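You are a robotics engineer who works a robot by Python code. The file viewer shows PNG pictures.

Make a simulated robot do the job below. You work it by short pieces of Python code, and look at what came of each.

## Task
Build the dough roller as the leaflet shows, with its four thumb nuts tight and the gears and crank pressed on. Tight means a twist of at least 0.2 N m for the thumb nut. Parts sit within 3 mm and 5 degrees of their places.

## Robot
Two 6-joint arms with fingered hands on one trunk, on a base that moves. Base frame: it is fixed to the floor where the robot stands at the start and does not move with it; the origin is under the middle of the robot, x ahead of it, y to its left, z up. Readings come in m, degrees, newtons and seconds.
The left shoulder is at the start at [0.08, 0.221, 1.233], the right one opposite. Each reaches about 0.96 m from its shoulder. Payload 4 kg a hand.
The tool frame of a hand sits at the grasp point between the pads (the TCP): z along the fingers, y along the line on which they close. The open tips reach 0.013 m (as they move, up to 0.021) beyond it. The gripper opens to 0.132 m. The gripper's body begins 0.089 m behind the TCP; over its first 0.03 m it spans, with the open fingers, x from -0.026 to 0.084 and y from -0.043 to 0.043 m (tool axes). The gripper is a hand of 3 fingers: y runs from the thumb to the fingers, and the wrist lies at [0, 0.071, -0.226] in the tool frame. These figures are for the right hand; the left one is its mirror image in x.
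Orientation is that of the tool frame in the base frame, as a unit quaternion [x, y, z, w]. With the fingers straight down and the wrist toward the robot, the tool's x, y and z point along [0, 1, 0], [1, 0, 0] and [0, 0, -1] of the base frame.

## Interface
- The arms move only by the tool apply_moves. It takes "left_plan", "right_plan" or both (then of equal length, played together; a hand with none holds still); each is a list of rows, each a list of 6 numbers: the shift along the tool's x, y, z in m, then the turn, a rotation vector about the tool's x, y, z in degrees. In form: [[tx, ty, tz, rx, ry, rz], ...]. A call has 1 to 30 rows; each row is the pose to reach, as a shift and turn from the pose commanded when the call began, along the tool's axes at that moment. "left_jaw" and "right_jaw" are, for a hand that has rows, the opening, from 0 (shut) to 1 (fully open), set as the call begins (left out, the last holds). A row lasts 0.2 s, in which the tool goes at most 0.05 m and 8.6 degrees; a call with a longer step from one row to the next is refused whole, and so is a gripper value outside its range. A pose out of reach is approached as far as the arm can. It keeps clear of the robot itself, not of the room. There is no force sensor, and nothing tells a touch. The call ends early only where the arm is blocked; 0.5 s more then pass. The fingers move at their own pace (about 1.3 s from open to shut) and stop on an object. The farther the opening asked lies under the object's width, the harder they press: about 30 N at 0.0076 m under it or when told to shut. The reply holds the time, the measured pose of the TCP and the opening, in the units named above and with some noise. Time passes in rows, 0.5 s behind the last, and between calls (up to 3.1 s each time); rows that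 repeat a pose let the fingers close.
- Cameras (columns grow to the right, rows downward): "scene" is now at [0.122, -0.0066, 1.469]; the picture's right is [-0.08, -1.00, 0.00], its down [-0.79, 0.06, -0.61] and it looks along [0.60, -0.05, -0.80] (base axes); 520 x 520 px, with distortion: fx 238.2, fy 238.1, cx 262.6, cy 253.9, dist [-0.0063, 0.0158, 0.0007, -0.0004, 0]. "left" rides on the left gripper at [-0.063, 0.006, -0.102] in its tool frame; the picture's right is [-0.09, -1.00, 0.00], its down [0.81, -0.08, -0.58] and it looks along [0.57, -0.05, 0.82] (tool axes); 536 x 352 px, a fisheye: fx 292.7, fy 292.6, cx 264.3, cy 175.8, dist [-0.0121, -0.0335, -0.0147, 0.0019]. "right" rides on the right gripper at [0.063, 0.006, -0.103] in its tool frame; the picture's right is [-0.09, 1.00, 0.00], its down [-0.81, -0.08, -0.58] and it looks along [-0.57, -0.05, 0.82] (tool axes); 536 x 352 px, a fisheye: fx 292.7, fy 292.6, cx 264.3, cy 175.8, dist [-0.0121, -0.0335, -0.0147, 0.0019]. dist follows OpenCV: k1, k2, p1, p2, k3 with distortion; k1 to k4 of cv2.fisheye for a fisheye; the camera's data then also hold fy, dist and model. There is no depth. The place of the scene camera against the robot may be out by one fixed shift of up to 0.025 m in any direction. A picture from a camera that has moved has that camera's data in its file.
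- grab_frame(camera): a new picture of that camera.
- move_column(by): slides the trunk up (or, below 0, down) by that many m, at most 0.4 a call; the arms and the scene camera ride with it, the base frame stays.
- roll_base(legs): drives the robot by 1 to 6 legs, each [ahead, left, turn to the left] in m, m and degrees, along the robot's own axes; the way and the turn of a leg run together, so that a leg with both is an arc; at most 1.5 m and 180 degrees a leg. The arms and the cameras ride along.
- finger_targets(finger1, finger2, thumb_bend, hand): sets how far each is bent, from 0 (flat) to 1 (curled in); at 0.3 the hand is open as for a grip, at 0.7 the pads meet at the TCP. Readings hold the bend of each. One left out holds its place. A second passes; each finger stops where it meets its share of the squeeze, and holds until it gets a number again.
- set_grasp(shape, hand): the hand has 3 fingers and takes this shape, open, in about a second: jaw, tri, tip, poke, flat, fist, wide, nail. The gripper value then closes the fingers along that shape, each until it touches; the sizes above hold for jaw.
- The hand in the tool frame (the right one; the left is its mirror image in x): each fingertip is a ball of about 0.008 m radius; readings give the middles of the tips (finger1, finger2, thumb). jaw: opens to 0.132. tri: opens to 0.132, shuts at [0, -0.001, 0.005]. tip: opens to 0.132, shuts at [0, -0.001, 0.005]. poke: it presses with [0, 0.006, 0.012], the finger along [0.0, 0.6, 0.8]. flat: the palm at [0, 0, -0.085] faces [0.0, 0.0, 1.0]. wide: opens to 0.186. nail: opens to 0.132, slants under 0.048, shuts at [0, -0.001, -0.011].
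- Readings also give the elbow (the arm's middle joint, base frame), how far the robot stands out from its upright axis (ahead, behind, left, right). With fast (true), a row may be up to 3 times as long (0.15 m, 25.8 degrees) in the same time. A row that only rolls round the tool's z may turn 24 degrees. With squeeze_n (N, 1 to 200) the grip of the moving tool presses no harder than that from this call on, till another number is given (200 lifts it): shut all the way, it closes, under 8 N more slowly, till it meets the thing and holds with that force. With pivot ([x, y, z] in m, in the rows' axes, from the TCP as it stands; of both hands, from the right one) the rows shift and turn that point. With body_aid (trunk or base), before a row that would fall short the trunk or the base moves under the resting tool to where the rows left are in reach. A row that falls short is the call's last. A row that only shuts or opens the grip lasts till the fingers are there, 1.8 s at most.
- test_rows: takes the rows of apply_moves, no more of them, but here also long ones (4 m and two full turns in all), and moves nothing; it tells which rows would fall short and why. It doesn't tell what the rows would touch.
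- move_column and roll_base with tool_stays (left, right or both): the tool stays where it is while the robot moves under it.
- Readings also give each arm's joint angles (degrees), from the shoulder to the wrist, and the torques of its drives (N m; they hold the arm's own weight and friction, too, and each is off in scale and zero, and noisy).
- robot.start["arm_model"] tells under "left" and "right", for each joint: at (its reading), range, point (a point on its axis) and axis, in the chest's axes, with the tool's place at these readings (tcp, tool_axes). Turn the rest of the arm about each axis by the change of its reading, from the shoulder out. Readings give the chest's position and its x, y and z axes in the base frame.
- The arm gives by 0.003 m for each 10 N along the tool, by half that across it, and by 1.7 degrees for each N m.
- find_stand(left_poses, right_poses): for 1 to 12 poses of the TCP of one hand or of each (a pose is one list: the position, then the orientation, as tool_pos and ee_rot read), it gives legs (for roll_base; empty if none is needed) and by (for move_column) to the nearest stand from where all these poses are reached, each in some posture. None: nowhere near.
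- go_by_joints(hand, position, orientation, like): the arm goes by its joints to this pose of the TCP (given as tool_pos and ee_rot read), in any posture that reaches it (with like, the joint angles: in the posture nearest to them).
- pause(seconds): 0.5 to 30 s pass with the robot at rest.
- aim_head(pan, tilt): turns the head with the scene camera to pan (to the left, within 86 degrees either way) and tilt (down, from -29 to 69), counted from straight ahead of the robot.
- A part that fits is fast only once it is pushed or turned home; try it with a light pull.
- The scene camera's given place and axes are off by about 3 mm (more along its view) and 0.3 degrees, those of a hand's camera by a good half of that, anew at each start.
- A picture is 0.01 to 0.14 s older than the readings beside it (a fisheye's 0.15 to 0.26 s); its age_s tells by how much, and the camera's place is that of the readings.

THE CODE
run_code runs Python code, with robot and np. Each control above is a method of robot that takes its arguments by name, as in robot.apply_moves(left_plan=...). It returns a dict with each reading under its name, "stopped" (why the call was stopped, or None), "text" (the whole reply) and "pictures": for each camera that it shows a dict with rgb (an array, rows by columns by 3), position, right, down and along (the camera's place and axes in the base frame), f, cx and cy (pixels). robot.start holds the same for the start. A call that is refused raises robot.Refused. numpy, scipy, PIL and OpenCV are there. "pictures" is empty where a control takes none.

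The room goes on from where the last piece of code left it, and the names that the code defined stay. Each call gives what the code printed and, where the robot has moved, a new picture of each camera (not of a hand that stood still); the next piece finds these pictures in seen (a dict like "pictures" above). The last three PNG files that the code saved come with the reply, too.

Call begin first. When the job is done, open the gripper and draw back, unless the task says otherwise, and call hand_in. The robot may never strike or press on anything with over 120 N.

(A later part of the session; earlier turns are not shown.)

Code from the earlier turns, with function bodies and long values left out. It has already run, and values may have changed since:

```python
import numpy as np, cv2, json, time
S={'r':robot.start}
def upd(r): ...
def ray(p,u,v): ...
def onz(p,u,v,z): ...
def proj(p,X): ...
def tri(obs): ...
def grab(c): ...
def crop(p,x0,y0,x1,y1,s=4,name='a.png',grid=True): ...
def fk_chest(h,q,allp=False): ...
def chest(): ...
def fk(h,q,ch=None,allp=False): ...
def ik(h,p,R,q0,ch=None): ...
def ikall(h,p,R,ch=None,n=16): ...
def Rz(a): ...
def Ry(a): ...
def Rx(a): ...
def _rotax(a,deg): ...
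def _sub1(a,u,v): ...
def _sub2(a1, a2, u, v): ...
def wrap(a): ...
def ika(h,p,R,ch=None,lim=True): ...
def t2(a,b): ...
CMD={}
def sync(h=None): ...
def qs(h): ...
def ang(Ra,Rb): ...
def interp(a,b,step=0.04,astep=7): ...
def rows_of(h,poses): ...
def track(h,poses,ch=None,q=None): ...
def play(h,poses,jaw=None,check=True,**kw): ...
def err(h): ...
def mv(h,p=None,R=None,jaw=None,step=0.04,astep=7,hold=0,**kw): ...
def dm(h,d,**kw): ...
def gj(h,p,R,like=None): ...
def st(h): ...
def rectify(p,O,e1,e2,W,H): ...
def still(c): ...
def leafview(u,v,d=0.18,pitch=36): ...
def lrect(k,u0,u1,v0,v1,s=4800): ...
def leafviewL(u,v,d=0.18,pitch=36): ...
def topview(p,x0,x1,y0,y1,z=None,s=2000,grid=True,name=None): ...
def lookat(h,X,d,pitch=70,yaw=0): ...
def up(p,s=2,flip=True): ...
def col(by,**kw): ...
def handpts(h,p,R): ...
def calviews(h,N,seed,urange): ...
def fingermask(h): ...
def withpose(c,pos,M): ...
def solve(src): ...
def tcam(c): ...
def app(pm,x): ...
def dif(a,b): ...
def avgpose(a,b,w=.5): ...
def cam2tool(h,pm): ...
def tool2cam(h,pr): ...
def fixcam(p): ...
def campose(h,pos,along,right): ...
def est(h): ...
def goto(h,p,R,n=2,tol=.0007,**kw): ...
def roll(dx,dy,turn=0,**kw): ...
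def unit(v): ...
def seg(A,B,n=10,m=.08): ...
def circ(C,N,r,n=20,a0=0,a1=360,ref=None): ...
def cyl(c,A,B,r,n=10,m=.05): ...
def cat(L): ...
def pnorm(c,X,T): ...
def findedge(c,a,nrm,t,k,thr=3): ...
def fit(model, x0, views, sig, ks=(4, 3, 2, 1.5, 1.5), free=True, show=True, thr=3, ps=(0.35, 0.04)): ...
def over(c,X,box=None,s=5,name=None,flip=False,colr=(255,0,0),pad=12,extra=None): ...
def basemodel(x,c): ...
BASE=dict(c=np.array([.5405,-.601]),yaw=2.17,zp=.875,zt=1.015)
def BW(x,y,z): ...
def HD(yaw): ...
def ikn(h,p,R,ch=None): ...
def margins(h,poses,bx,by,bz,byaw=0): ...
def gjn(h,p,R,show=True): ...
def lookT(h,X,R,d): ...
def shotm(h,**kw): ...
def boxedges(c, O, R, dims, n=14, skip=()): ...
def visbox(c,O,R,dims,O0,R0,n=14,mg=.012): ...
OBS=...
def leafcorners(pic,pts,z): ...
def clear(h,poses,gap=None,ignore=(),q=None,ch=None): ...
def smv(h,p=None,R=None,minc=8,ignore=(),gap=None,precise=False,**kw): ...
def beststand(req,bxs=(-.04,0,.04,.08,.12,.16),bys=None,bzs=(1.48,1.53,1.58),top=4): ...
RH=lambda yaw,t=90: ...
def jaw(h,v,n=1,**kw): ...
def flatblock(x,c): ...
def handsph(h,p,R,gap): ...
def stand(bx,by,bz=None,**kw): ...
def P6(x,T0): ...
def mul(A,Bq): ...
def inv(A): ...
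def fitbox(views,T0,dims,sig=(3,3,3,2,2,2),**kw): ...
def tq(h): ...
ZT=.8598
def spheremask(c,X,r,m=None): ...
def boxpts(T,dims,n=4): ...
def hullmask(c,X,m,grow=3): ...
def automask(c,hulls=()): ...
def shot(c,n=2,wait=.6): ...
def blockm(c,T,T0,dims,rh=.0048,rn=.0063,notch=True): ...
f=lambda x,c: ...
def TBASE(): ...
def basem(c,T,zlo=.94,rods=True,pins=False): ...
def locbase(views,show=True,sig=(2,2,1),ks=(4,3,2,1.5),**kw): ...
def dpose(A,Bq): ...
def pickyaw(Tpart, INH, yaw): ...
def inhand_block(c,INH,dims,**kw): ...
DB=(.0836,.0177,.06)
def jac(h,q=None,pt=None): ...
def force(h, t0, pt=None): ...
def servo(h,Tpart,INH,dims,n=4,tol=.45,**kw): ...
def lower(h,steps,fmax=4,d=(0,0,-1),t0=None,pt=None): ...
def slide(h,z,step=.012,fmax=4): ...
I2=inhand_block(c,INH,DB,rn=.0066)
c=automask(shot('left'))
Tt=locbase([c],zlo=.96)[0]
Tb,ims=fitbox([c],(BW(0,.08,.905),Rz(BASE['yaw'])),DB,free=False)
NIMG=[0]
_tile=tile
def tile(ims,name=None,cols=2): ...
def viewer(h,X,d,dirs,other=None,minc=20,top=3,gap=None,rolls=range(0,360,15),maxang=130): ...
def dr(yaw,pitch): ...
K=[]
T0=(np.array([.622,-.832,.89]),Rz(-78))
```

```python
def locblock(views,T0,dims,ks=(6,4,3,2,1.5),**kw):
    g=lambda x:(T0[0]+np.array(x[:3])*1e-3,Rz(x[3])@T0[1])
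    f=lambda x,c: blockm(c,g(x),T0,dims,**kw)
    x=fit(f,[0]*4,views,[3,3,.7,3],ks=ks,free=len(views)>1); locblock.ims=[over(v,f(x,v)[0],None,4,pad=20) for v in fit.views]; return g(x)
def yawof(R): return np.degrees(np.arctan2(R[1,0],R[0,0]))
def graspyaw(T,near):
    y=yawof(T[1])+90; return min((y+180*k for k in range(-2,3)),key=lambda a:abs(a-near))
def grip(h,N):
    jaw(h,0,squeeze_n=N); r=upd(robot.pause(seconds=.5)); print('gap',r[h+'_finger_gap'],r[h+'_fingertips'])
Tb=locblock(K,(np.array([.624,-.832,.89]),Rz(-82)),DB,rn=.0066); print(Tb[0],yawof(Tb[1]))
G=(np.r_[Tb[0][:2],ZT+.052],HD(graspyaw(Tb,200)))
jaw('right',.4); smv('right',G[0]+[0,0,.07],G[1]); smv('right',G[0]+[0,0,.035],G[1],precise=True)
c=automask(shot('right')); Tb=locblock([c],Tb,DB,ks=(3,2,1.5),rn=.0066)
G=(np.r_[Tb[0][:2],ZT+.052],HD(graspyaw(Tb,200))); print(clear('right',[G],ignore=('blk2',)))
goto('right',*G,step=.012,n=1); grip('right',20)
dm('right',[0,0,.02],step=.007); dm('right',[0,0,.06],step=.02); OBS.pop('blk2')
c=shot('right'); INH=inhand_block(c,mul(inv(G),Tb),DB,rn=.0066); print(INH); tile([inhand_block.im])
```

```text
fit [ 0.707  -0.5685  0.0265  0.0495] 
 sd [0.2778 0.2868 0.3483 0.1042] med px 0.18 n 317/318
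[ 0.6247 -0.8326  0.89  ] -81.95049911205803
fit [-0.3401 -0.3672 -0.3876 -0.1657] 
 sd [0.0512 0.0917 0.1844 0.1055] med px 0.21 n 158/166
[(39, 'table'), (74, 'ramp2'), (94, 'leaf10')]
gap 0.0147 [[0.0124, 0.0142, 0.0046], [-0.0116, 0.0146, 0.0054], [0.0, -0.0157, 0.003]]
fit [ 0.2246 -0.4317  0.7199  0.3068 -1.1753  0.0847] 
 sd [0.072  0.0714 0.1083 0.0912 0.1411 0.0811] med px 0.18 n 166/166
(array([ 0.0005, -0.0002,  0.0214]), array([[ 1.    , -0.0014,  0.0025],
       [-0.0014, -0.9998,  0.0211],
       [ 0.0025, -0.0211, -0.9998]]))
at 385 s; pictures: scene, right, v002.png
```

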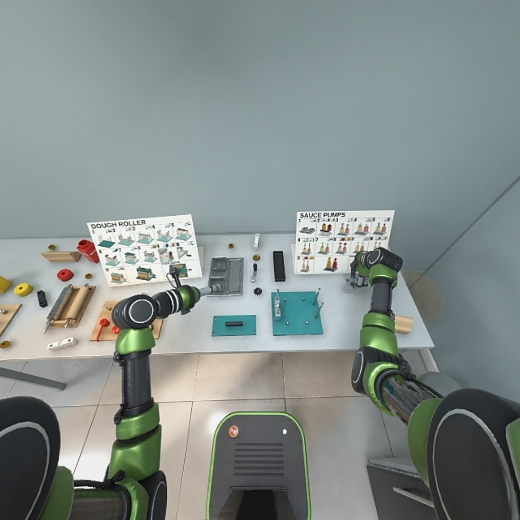

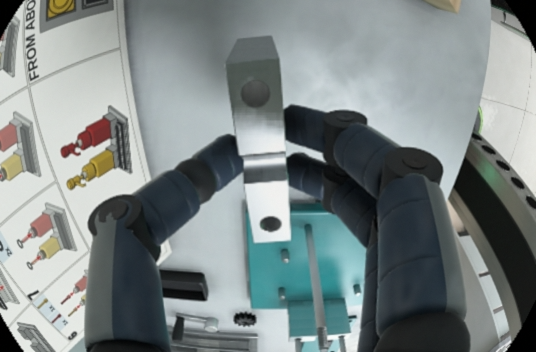

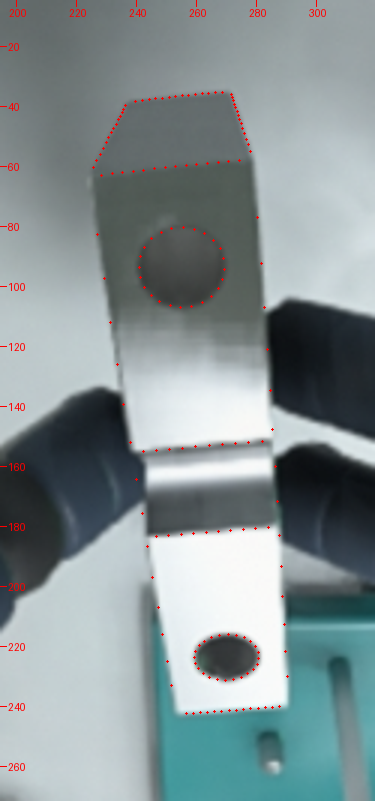

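```python
smv('left',[.46,-.1,1.15])
smv('right',[.55,-.80,1.09],HD(215))
stand(0,-.66,1.58)
Tg=pickyaw((BW(0,-.08,1.015+.030+.005),Rz(BASE['yaw'])),INH,272); Th=mul(Tg,inv(INH))
smv('right',Th[0]+[0,-.06,.012],Th[1]); c=shot('right'); INH=inhand_block(c,INH,DB,rn=.0066)
CMD['right']=c['T']; Th=mul(Tg,inv(INH)); smv('right',Th[0]+[0,0,.008],Th[1])
c=servo('right',Tg,INH,DB,zlo=.96); tile(locbase.ims)
```

```text
base [-0.0064, -0.6618, 0.9] [0.0003, -0.6648, 1.5794] [0.9999, 0.0125, -0.0019] [0.607, 0.29, 0.478, 0.458]
fit [ 0.175   0.3359 -0.1278 -0.1442 -0.2886  0.2353] 
 sd [0.069  0.0743 0.1099 0.1506 0.0873 0.0877] med px 0.23 n 164/166
servo [ 0.12  0.26 -0.99] [ 0.06  0.17 -0.06] base [0.27 0.05 0.  ] [ 0.    0.   -0.08] px 0.13
at 397 s; pictures: scene, right, left, v003.png
```

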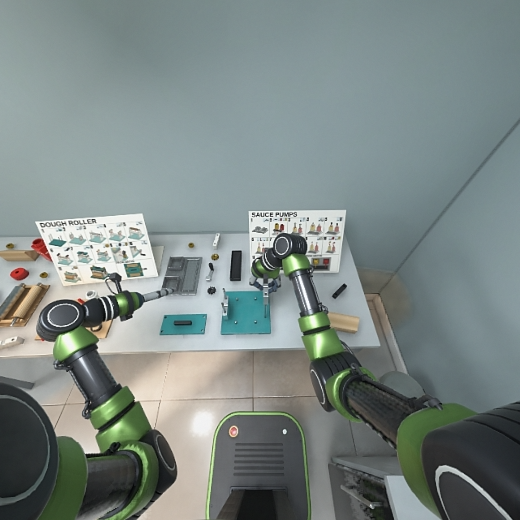

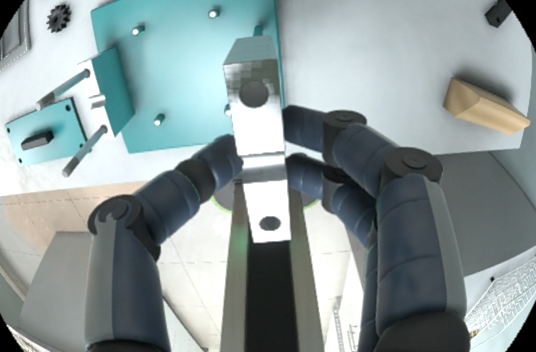

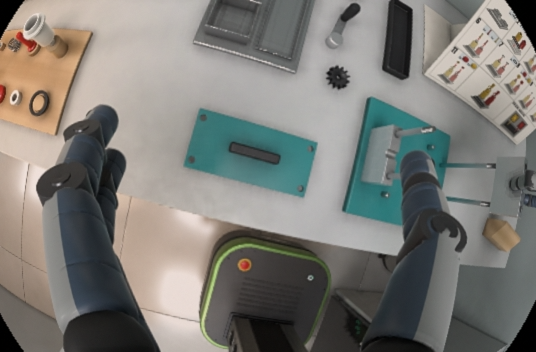

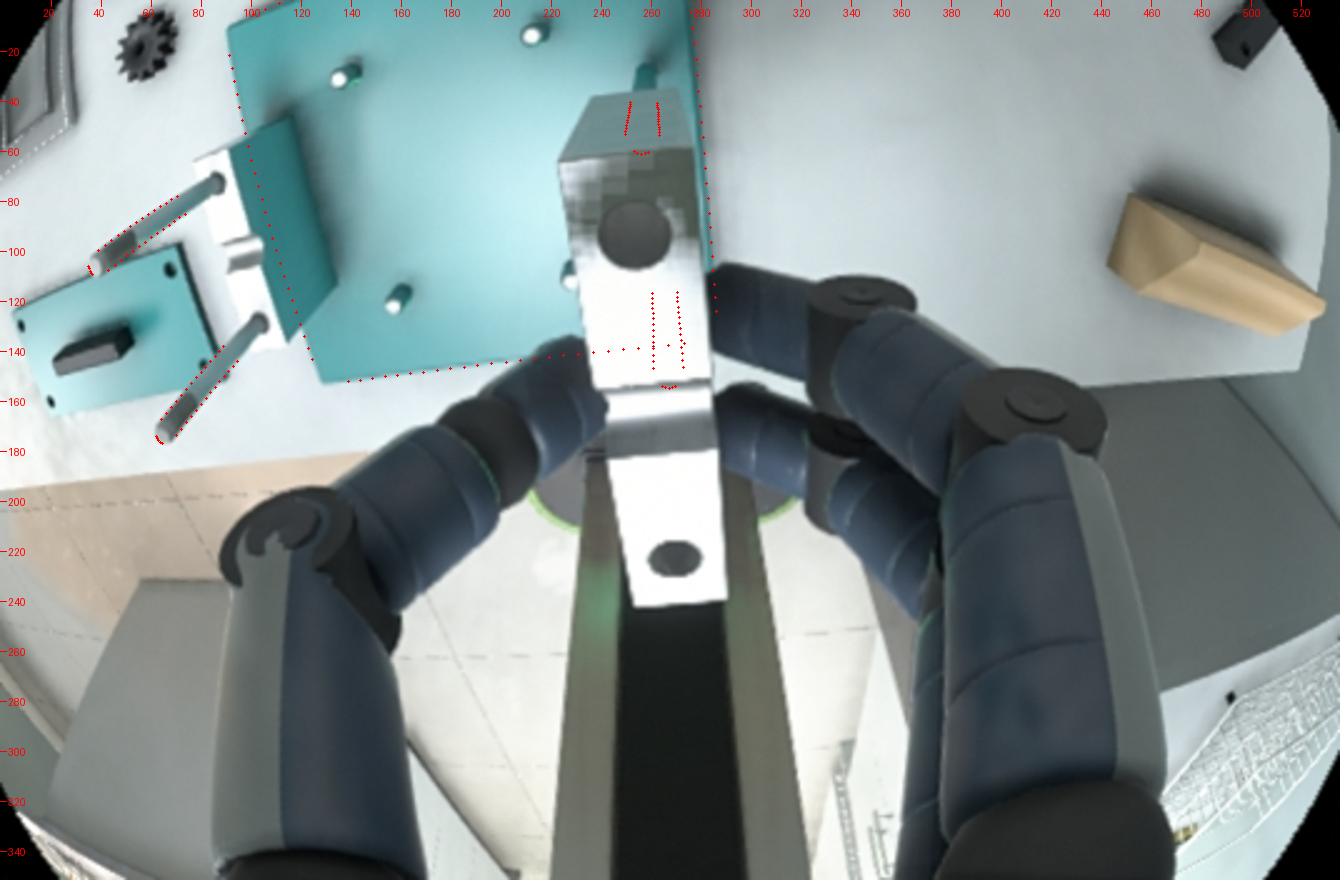

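```python
dm('right',[0,0,-.001]); ok=lower('right',[.002,.002,.002,.003,.004],fmax=3.5)
if ok: ok=slide('right',.940,.014,5)
if ok: ok=lower('right',[.004,.003,.002,.002,.001,.001,.001],fmax=2.5)
c=shot('right'); print(c['T'][0],mul(c['T'],INH)[0])
```

```text
z 1.0676 err [ 0.8 -1.1  0.3] F [-0.1  0.4  1.4] [-0.2   0.    0.02]
z 1.0656 err [-1.1  0.6 -0.8] F [-0.1  0.   1. ] [-0.09  0.02 -0.02]
z 1.0636 err [1.2 0.5 1.6] F [-0.1  0.6  1.2] [-0.22 -0.01 -0.03]
z 1.0606 err [ 1.3 -0.6  1.5] F [-0.   0.8  1. ] [-0.28  0.02 -0.03]
z 1.0566 err [ 1.9 -0.9 -1.1] F [ 0.1 -0.1  0.7] [-0.09  0.07  0.02]
z 1.0426 err [1.3 0.6 1.2] F [ 0.2 -0.7  0.8] [-0.03  0.    0.01]
z 1.0286 err [ 1.2 -0.7 -0.1] F [-0.5  1.3 -1.3] [-0.11 -0.12 -0.01]
z 1.0146 err [1.1 0.  0. ] F [ 0.3 -0.3  0.9] [-0.01  0.08 -0.02]
z 1.0006 err [1.4 0.  1.2] F [-0.5 -1.5  0.5] [-0.    0.   -0.05]
z 0.9866 err [ 1.1 -1.   2. ] F [-0. -0.  0.] [ 0.04  0.01 -0.01]
z 0.9726 err [ 1.1 -0.6  0.5] F [ 0.3  0.  -0.3] [-0.09 -0.04  0.02]
z 0.9586 err [ 0.9 -0.5  0.8] F [-1.1  0.5 -1. ] [ 0.05 -0.05 -0.04]
z 0.9446 err [ 0.4 -0.4  0.6] F [ 0.9 -0.4  0.6] [ 0.07  0.02 -0.01]
z 0.9400 err [ 0.4 -0.6  1.2] F [ 0.7  0.3 -0.9] [-0.02  0.03  0.06]
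z 0.9360 err [-0.9 -0.2  0.8] F [-0.4 -0.4  1. ] [ 0.05  0.   -0.03]
z 0.9330 err [ 1.  -1.9  1.3] F [-0.6 -0.3  0.8] [ 0.02 -0.04 -0.07]
z 0.9310 err [ 1.7 -1.  -0.3] F [-0.2 -0.4  0.3] [ 0.05 -0.01 -0.05]
z 0.9290 err [1.1 0.9 0.7] F [-0.3 -0.1  1.3] [ 0.03 -0.02 -0.09]
z 0.9280 err [1.1 1.  1.2] F [-0.3 -0.3  1.6] [ 0.03 -0.01 -0.03]
z 0.9270 err [0.7 0.  2.4] F [-1.9 -0.3  4. ] [ 0.01 -0.03 -0.06]
contact
[ 0.5439 -0.6809  0.9296] [ 0.5445 -0.6808  0.9081]
at 415 s; pictures: scene, right
```

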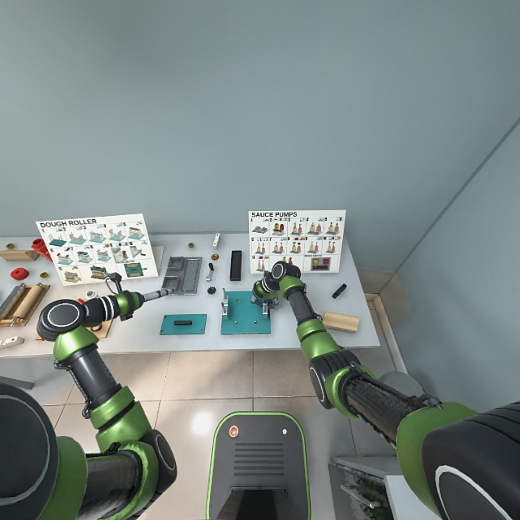

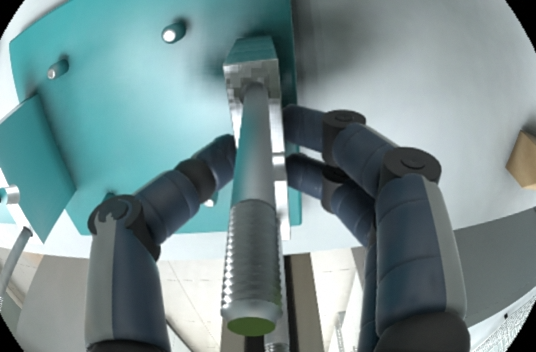

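```python
jaw('right',.4,2); c=shot('right'); Tb=mul(c['T'],inhand_block(c,INH,DB,rn=.0066)); print(Tb[0])
dm('right',[0,0,.125],step=.02); jaw('right',1)
OBS['stackR']=(tuple(BW(0,-.08,0)[:2]),2.2,(.042,.009),.938)
V2={}
smv('right',[.48,-.75,1.08],Ry(-20)@HD(255)); V2['base1']=automask(shot('right'))
for n,X,R,d in (('capR1',[.64,-1.0,.87],Ry(-25)@HD(245),.24),('capR2',[.64,-1.0,.87],Ry(-5)@HD(215),.24),('rampR1',[.50,-.99,.89],Ry(-15)@HD(215),.26),('rampR2',[.50,-.99,.89],Ry(-30)@HD(255),.26)):
    p,R=lookT('right',X,R,d); smv('right',p,R); V2[n]=automask(shot('right'))
smv('right',[.48,-.9,1.15],Ry(-35)@HD(255))
tile([crop(V2[n],150,80,390,270,3.5,None) for n in ('capR1','capR2','rampR1','rampR2')]); tile([up(V2['base1'],3,False)])
```

```text
fit [-0.254  -0.5291  1.3458  0.0469  0.1495 -0.0831] 
 sd [0.0831 0.0996 0.2174 0.1662 0.1128 0.1332] med px 0.26 n 112/166
[ 0.5453 -0.6802  0.9072]
at 434 s; pictures: scene, right, v004.png, v005.png
```

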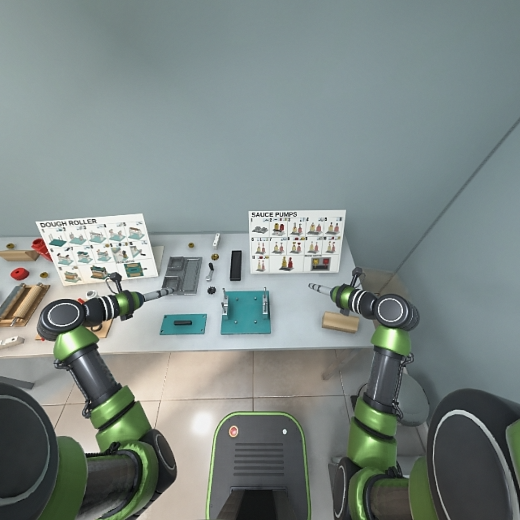

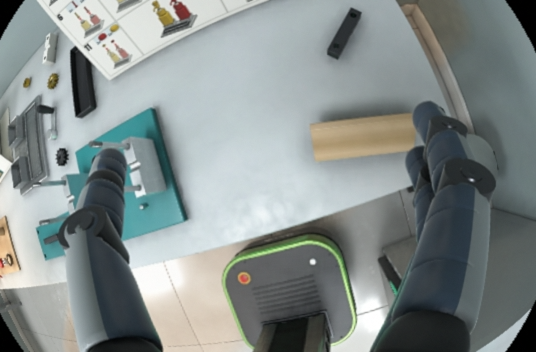

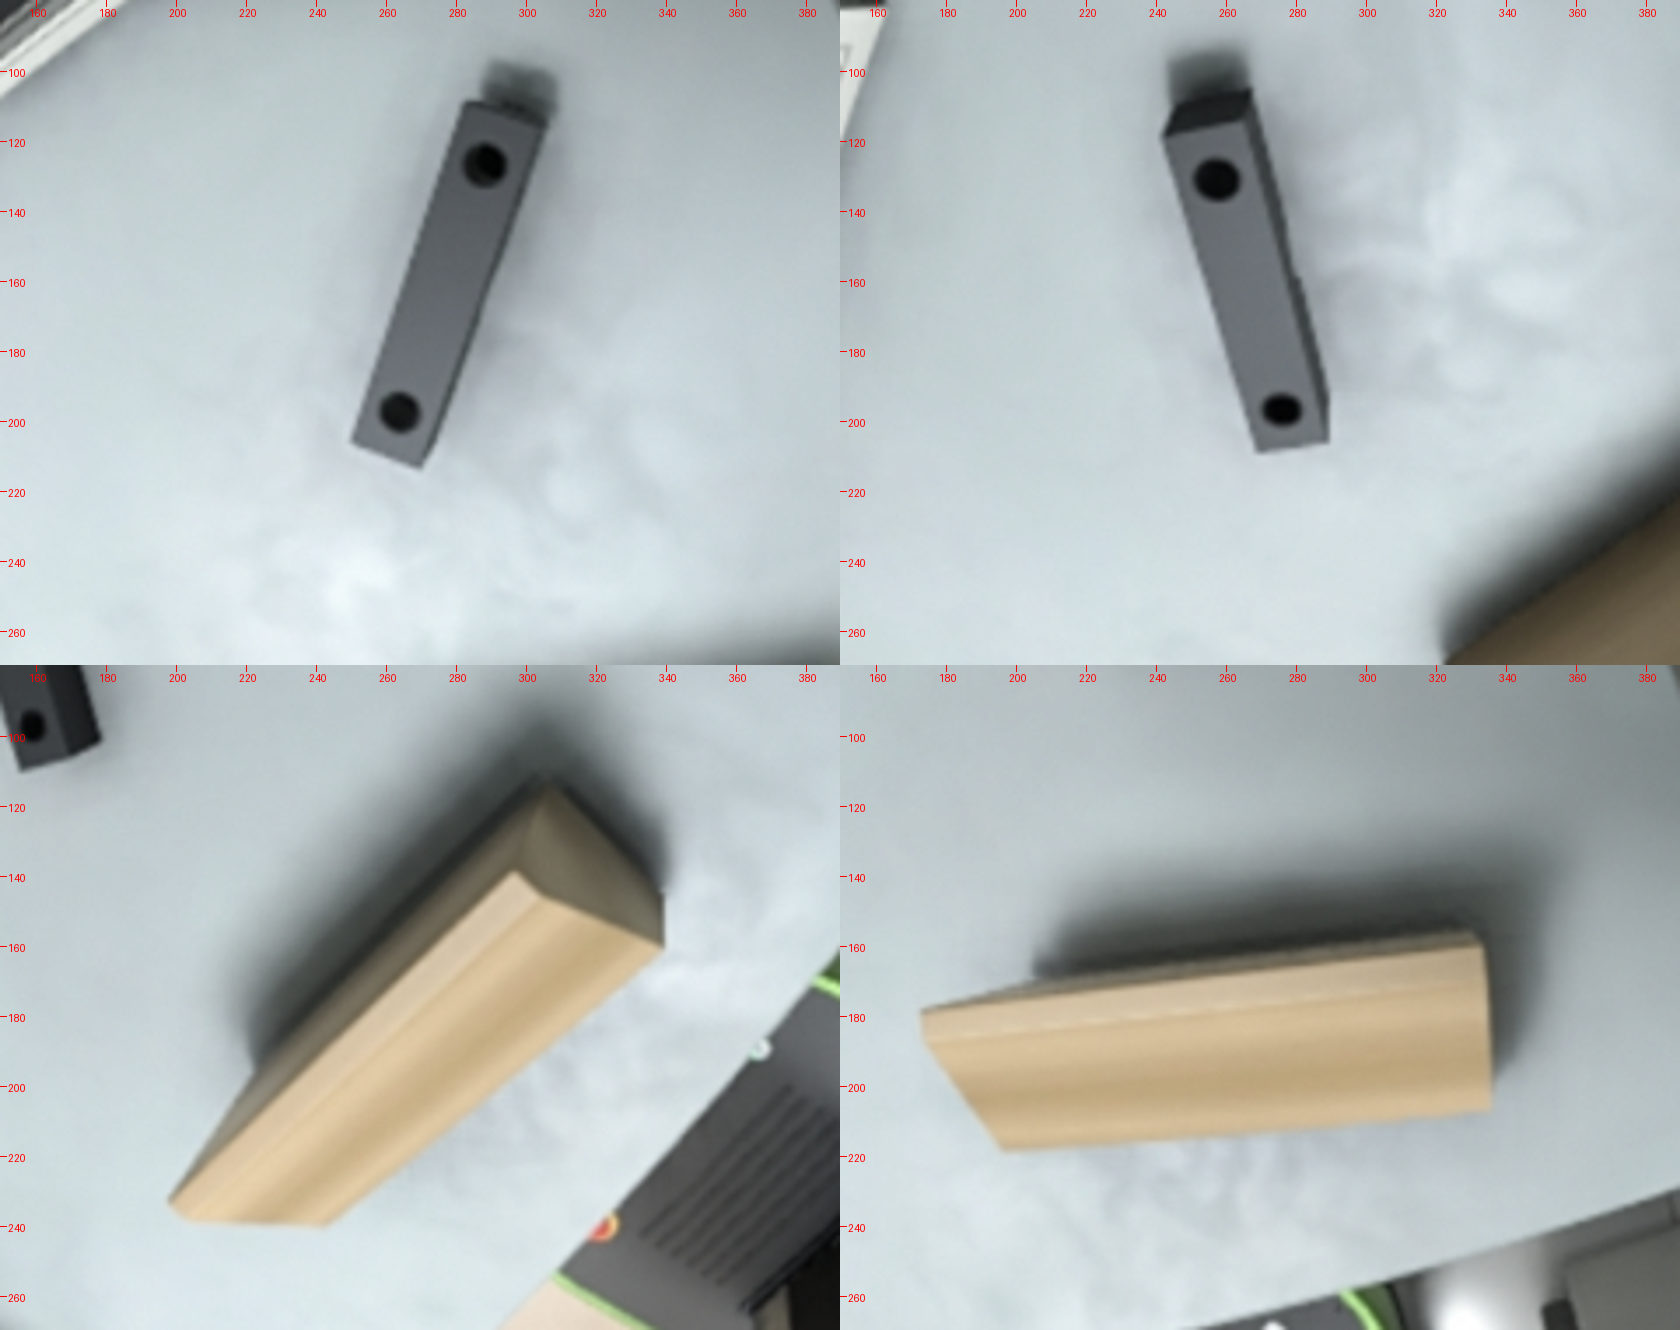

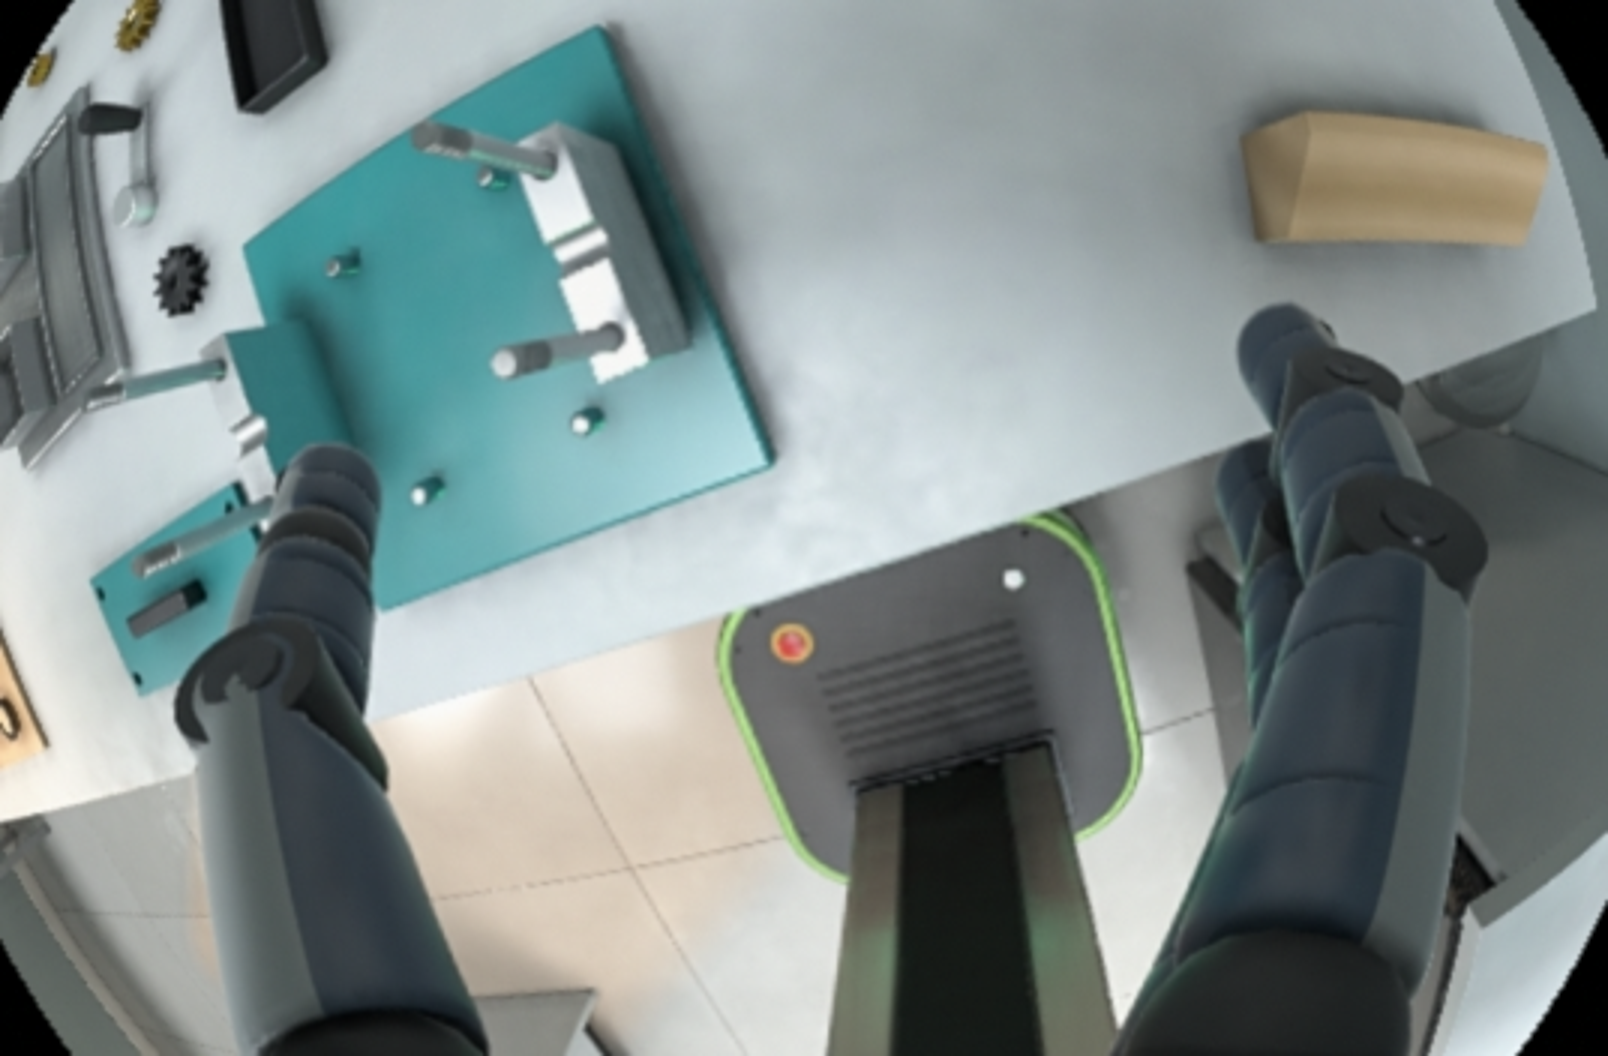

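```python
BASE['zp']=.8765
stand(0,.45,1.58)
pR,RR=np.array([.5,.25,1.17]),Ry(-25)@HD(105); qR,_=gjn('right',pR,RR); st('right'); st('left')
```

```text
base [0.0016, 0.4591, 0.1] [0.0078, 0.4595, 1.5793] [1.0, 0.0023, -0.0012] [0.515, 0.29, 0.48, 0.376]
[-14.6019  -4.3242   0.     129.096  -46.5336 -96.253  -98.8696] 17.903973692020827 box [0.341  0.1135 1.1169] [0.6059 0.3547 1.3671]
right t 440.8 pos [0.4884, 0.2157, 1.1516] err [0. 0. 0.] [0. 0. 0.] gap 0.1315 q [19.4, -13.8, 0.0, 130.5, 50.6, -85.8, 84.4]
left t 440.8 pos [0.4672, 0.8057, 1.1509] err [0. 0. 0.] [0. 0. 0.] gap 0.1309 q [39.1, -8.1, 0.0, 125.1, 59.6, -101.1, 74.2]
at 441 s; pictures: scene, right, left
```

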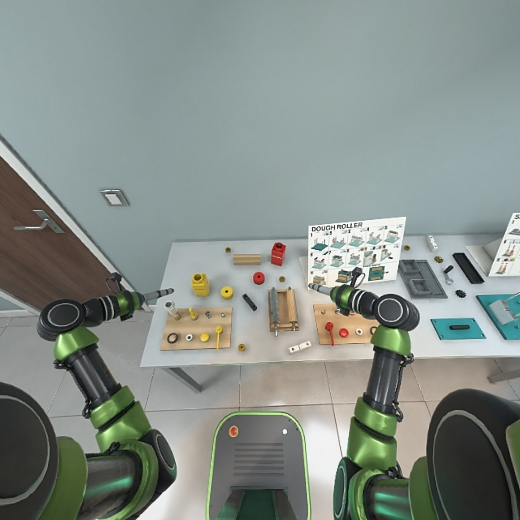

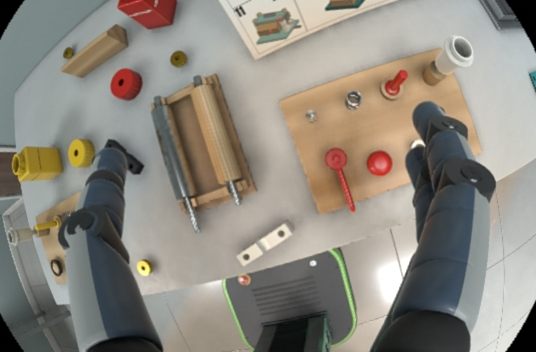

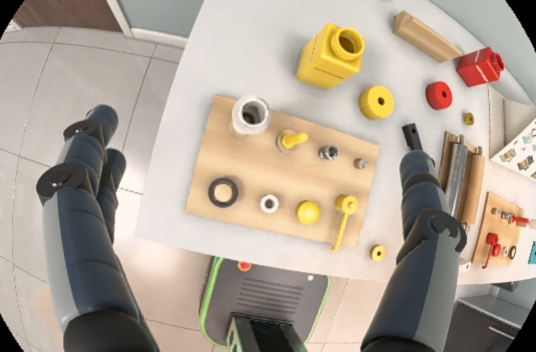

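```python
gj('right',pR,RR,qR)
stand(0,.68)
K=[]
for X,R,d in (([.57,.39,.9],Ry(5)@HD(100),.27),([.50,.39,.9],Ry(0)@HD(130),.22),([.57,.39,.9],Rx(0)@HD(160),.27)):
    p,R=lookT('right',X,R,d)
    try: smv('right',p,R); K.append(automask(shot('right')))
    except Exception as e: print(e)
tile([up(c,2.5) for c in K[:2]],cols=1); tile([up(K[-1],3)])
```

```text
base [-0.0022, 0.6754, 0.1] [0.0001, 0.6797, 1.5791] [1.0, 0.0023, -0.0013] [0.527, 0.29, 0.483, 0.305]
not reachable at row 4 of 5
at 453 s; pictures: scene, right, left, v006.png, v007.png
```

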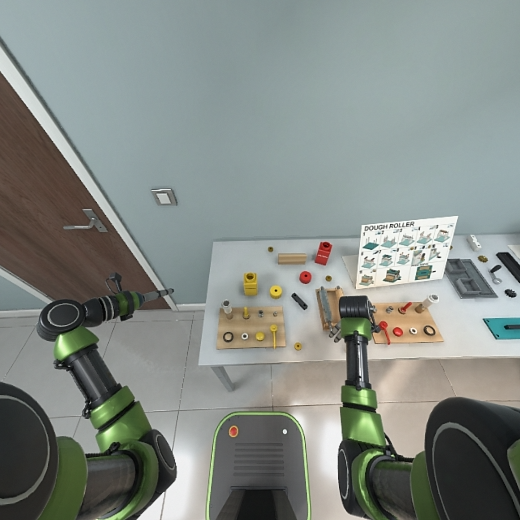

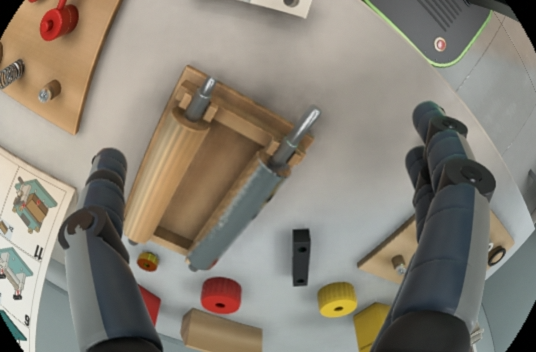

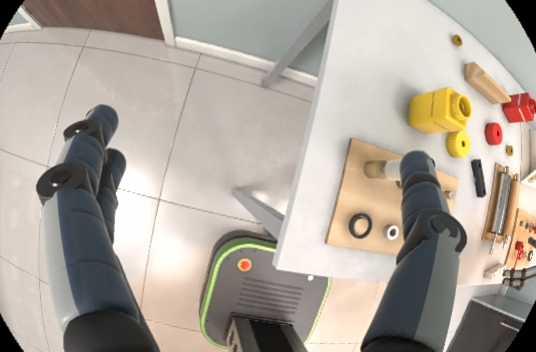

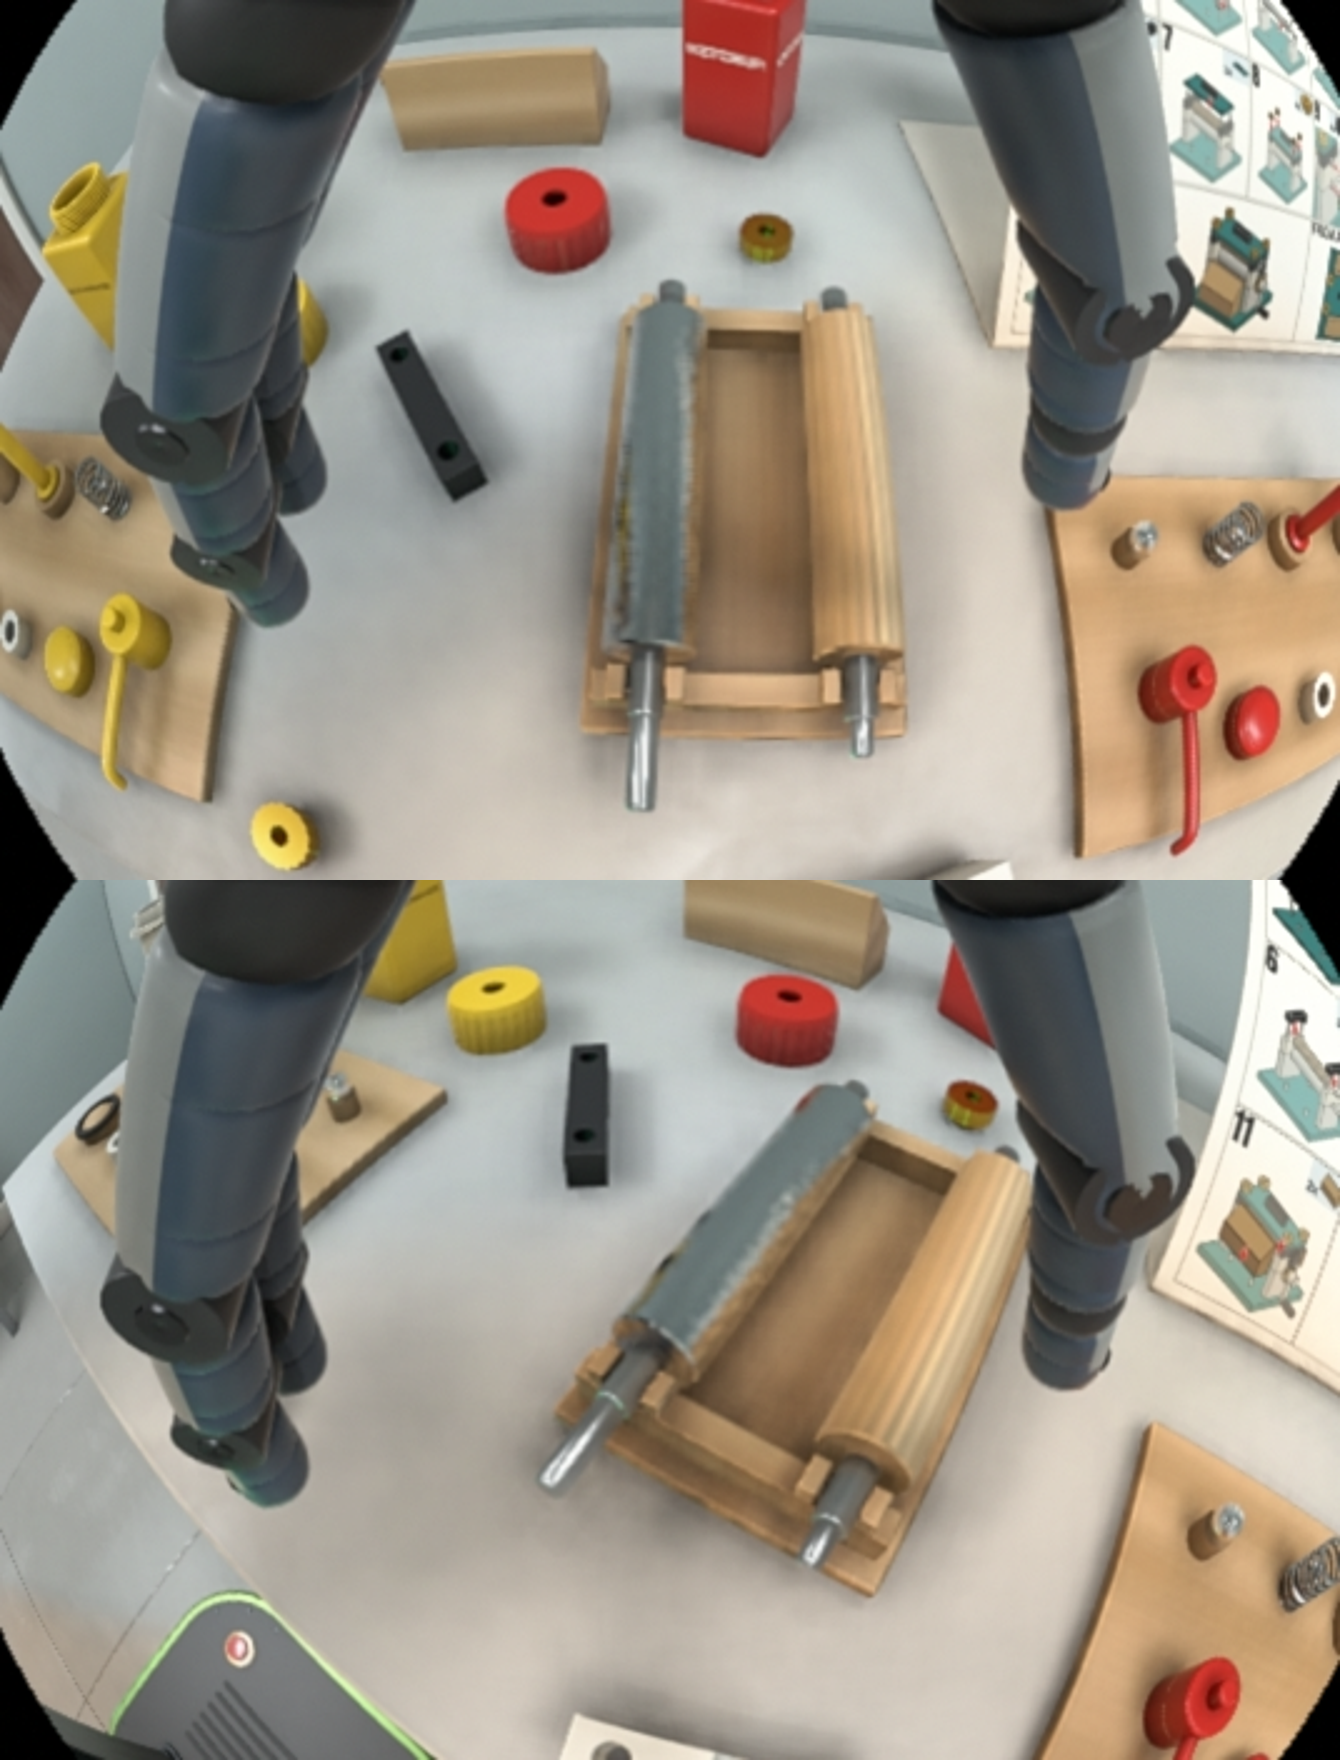

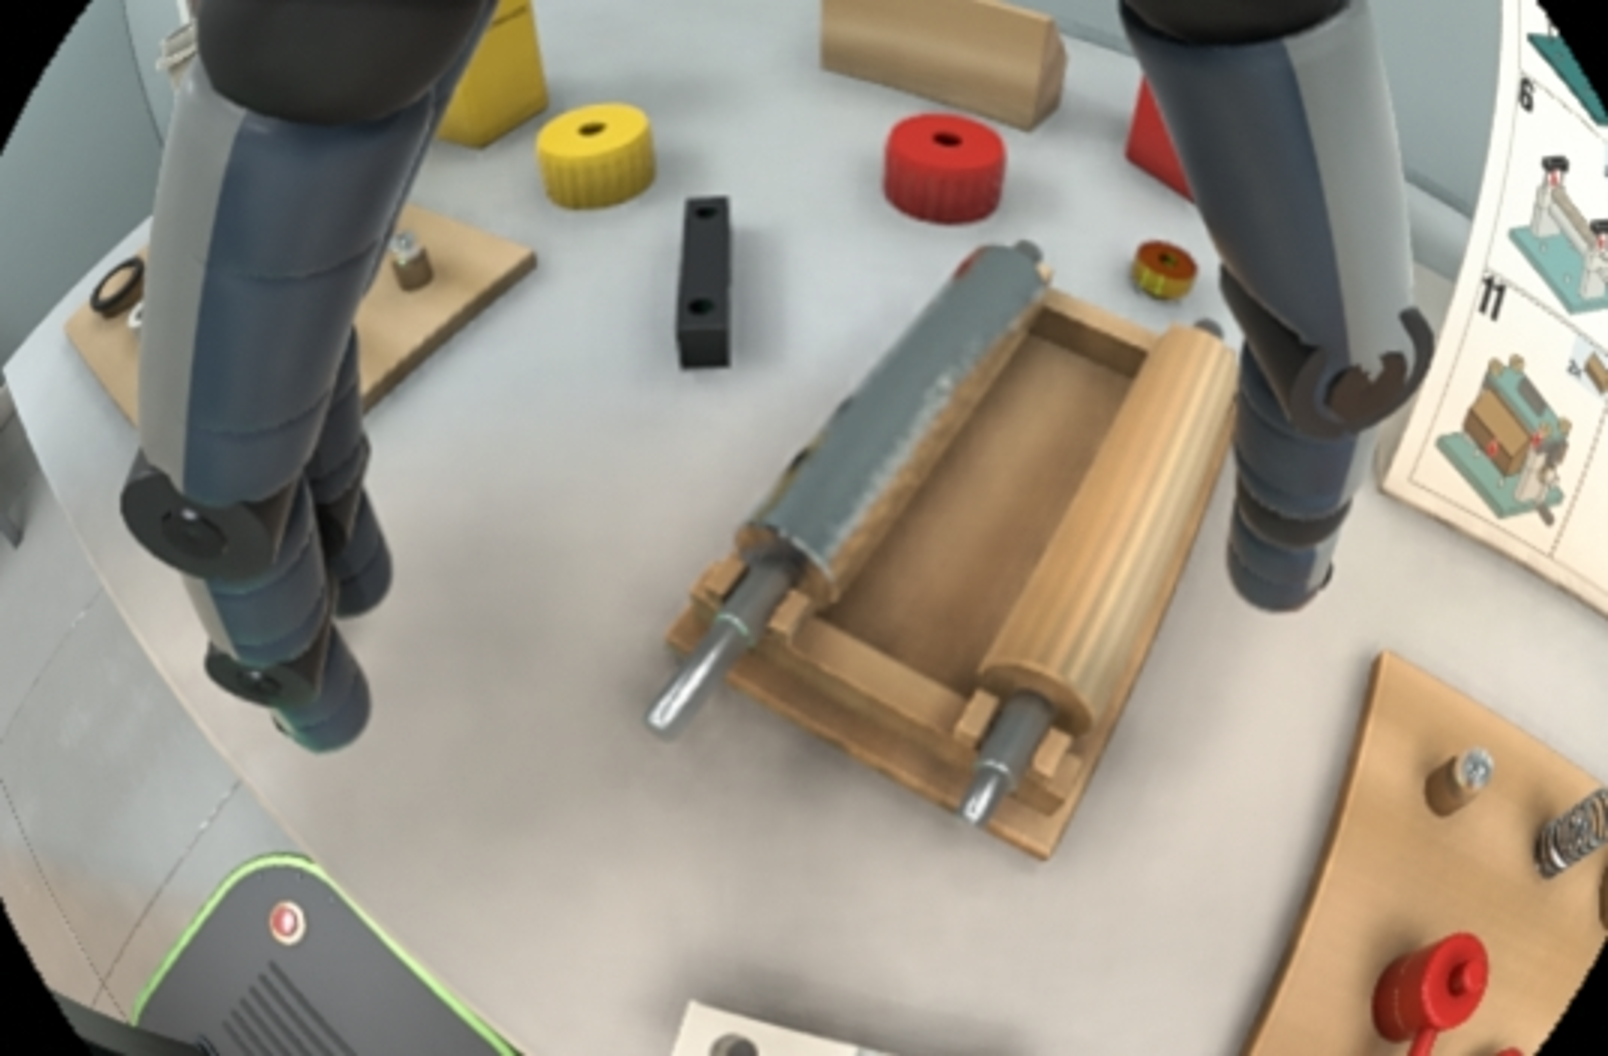

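```python
def fl(u,v,s): return 535-(u/s-.5+.5/s),351-(v/s-.5+.5/s)
for n,a,b in (('st end',(640,803),(660,722)),('st step',(645,715),(735,630)),('st far',(672,292),(1025,250)),('w end',(862,750),(970,812)),('w step',(862,717),(995,772)),('w far',(833,298),(1208,330))):
    print(n,*tri([(K[0],*fl(*a,2.5)),(K[1],*fl(*b,3))]))
for X,R,d in (([.46,.39,.9],Ry(-10)@HD(100),.16),([.55,.39,.9],Ry(18)@HD(120),.22)):
    p,R=lookT('right',X,R,d)
    try: smv('right',p,R); K.append(automask(shot('right')))
    except Exception as e: print(e)
tile([crop(K[2],160,110,380,240,7,None).rotate(180)]); tile([up(K[-1],3)])
```

```text
st end [0.4394 0.3892 0.8925] [array([-0.1,  0.2]), array([ 0.2, -0.1])]
st step [0.4693 0.3902 0.8913] [array([-0.3,  0.4]), array([ 0.5, -0.2])]
st far [0.6428 0.3959 0.8975] [array([-0.5,  0.4]), array([ 0.6, -0.2])]
w end [0.4605 0.319  0.894 ] [array([-0.2,  0.2]), array([ 0.3, -0.1])]
w step [0.4719 0.3191 0.8934] [array([-0.3,  0.2]), array([ 0.4, -0.1])]
w far [0.6484 0.3259 0.8951] [array([-0.5,  0.4]), array([ 0.6, -0.2])]
too close [(5, 'cradle'), (56, 'table'), (80, 'boardRs')]
at 455 s; pictures: scene, right, v008.png, v009.png
```

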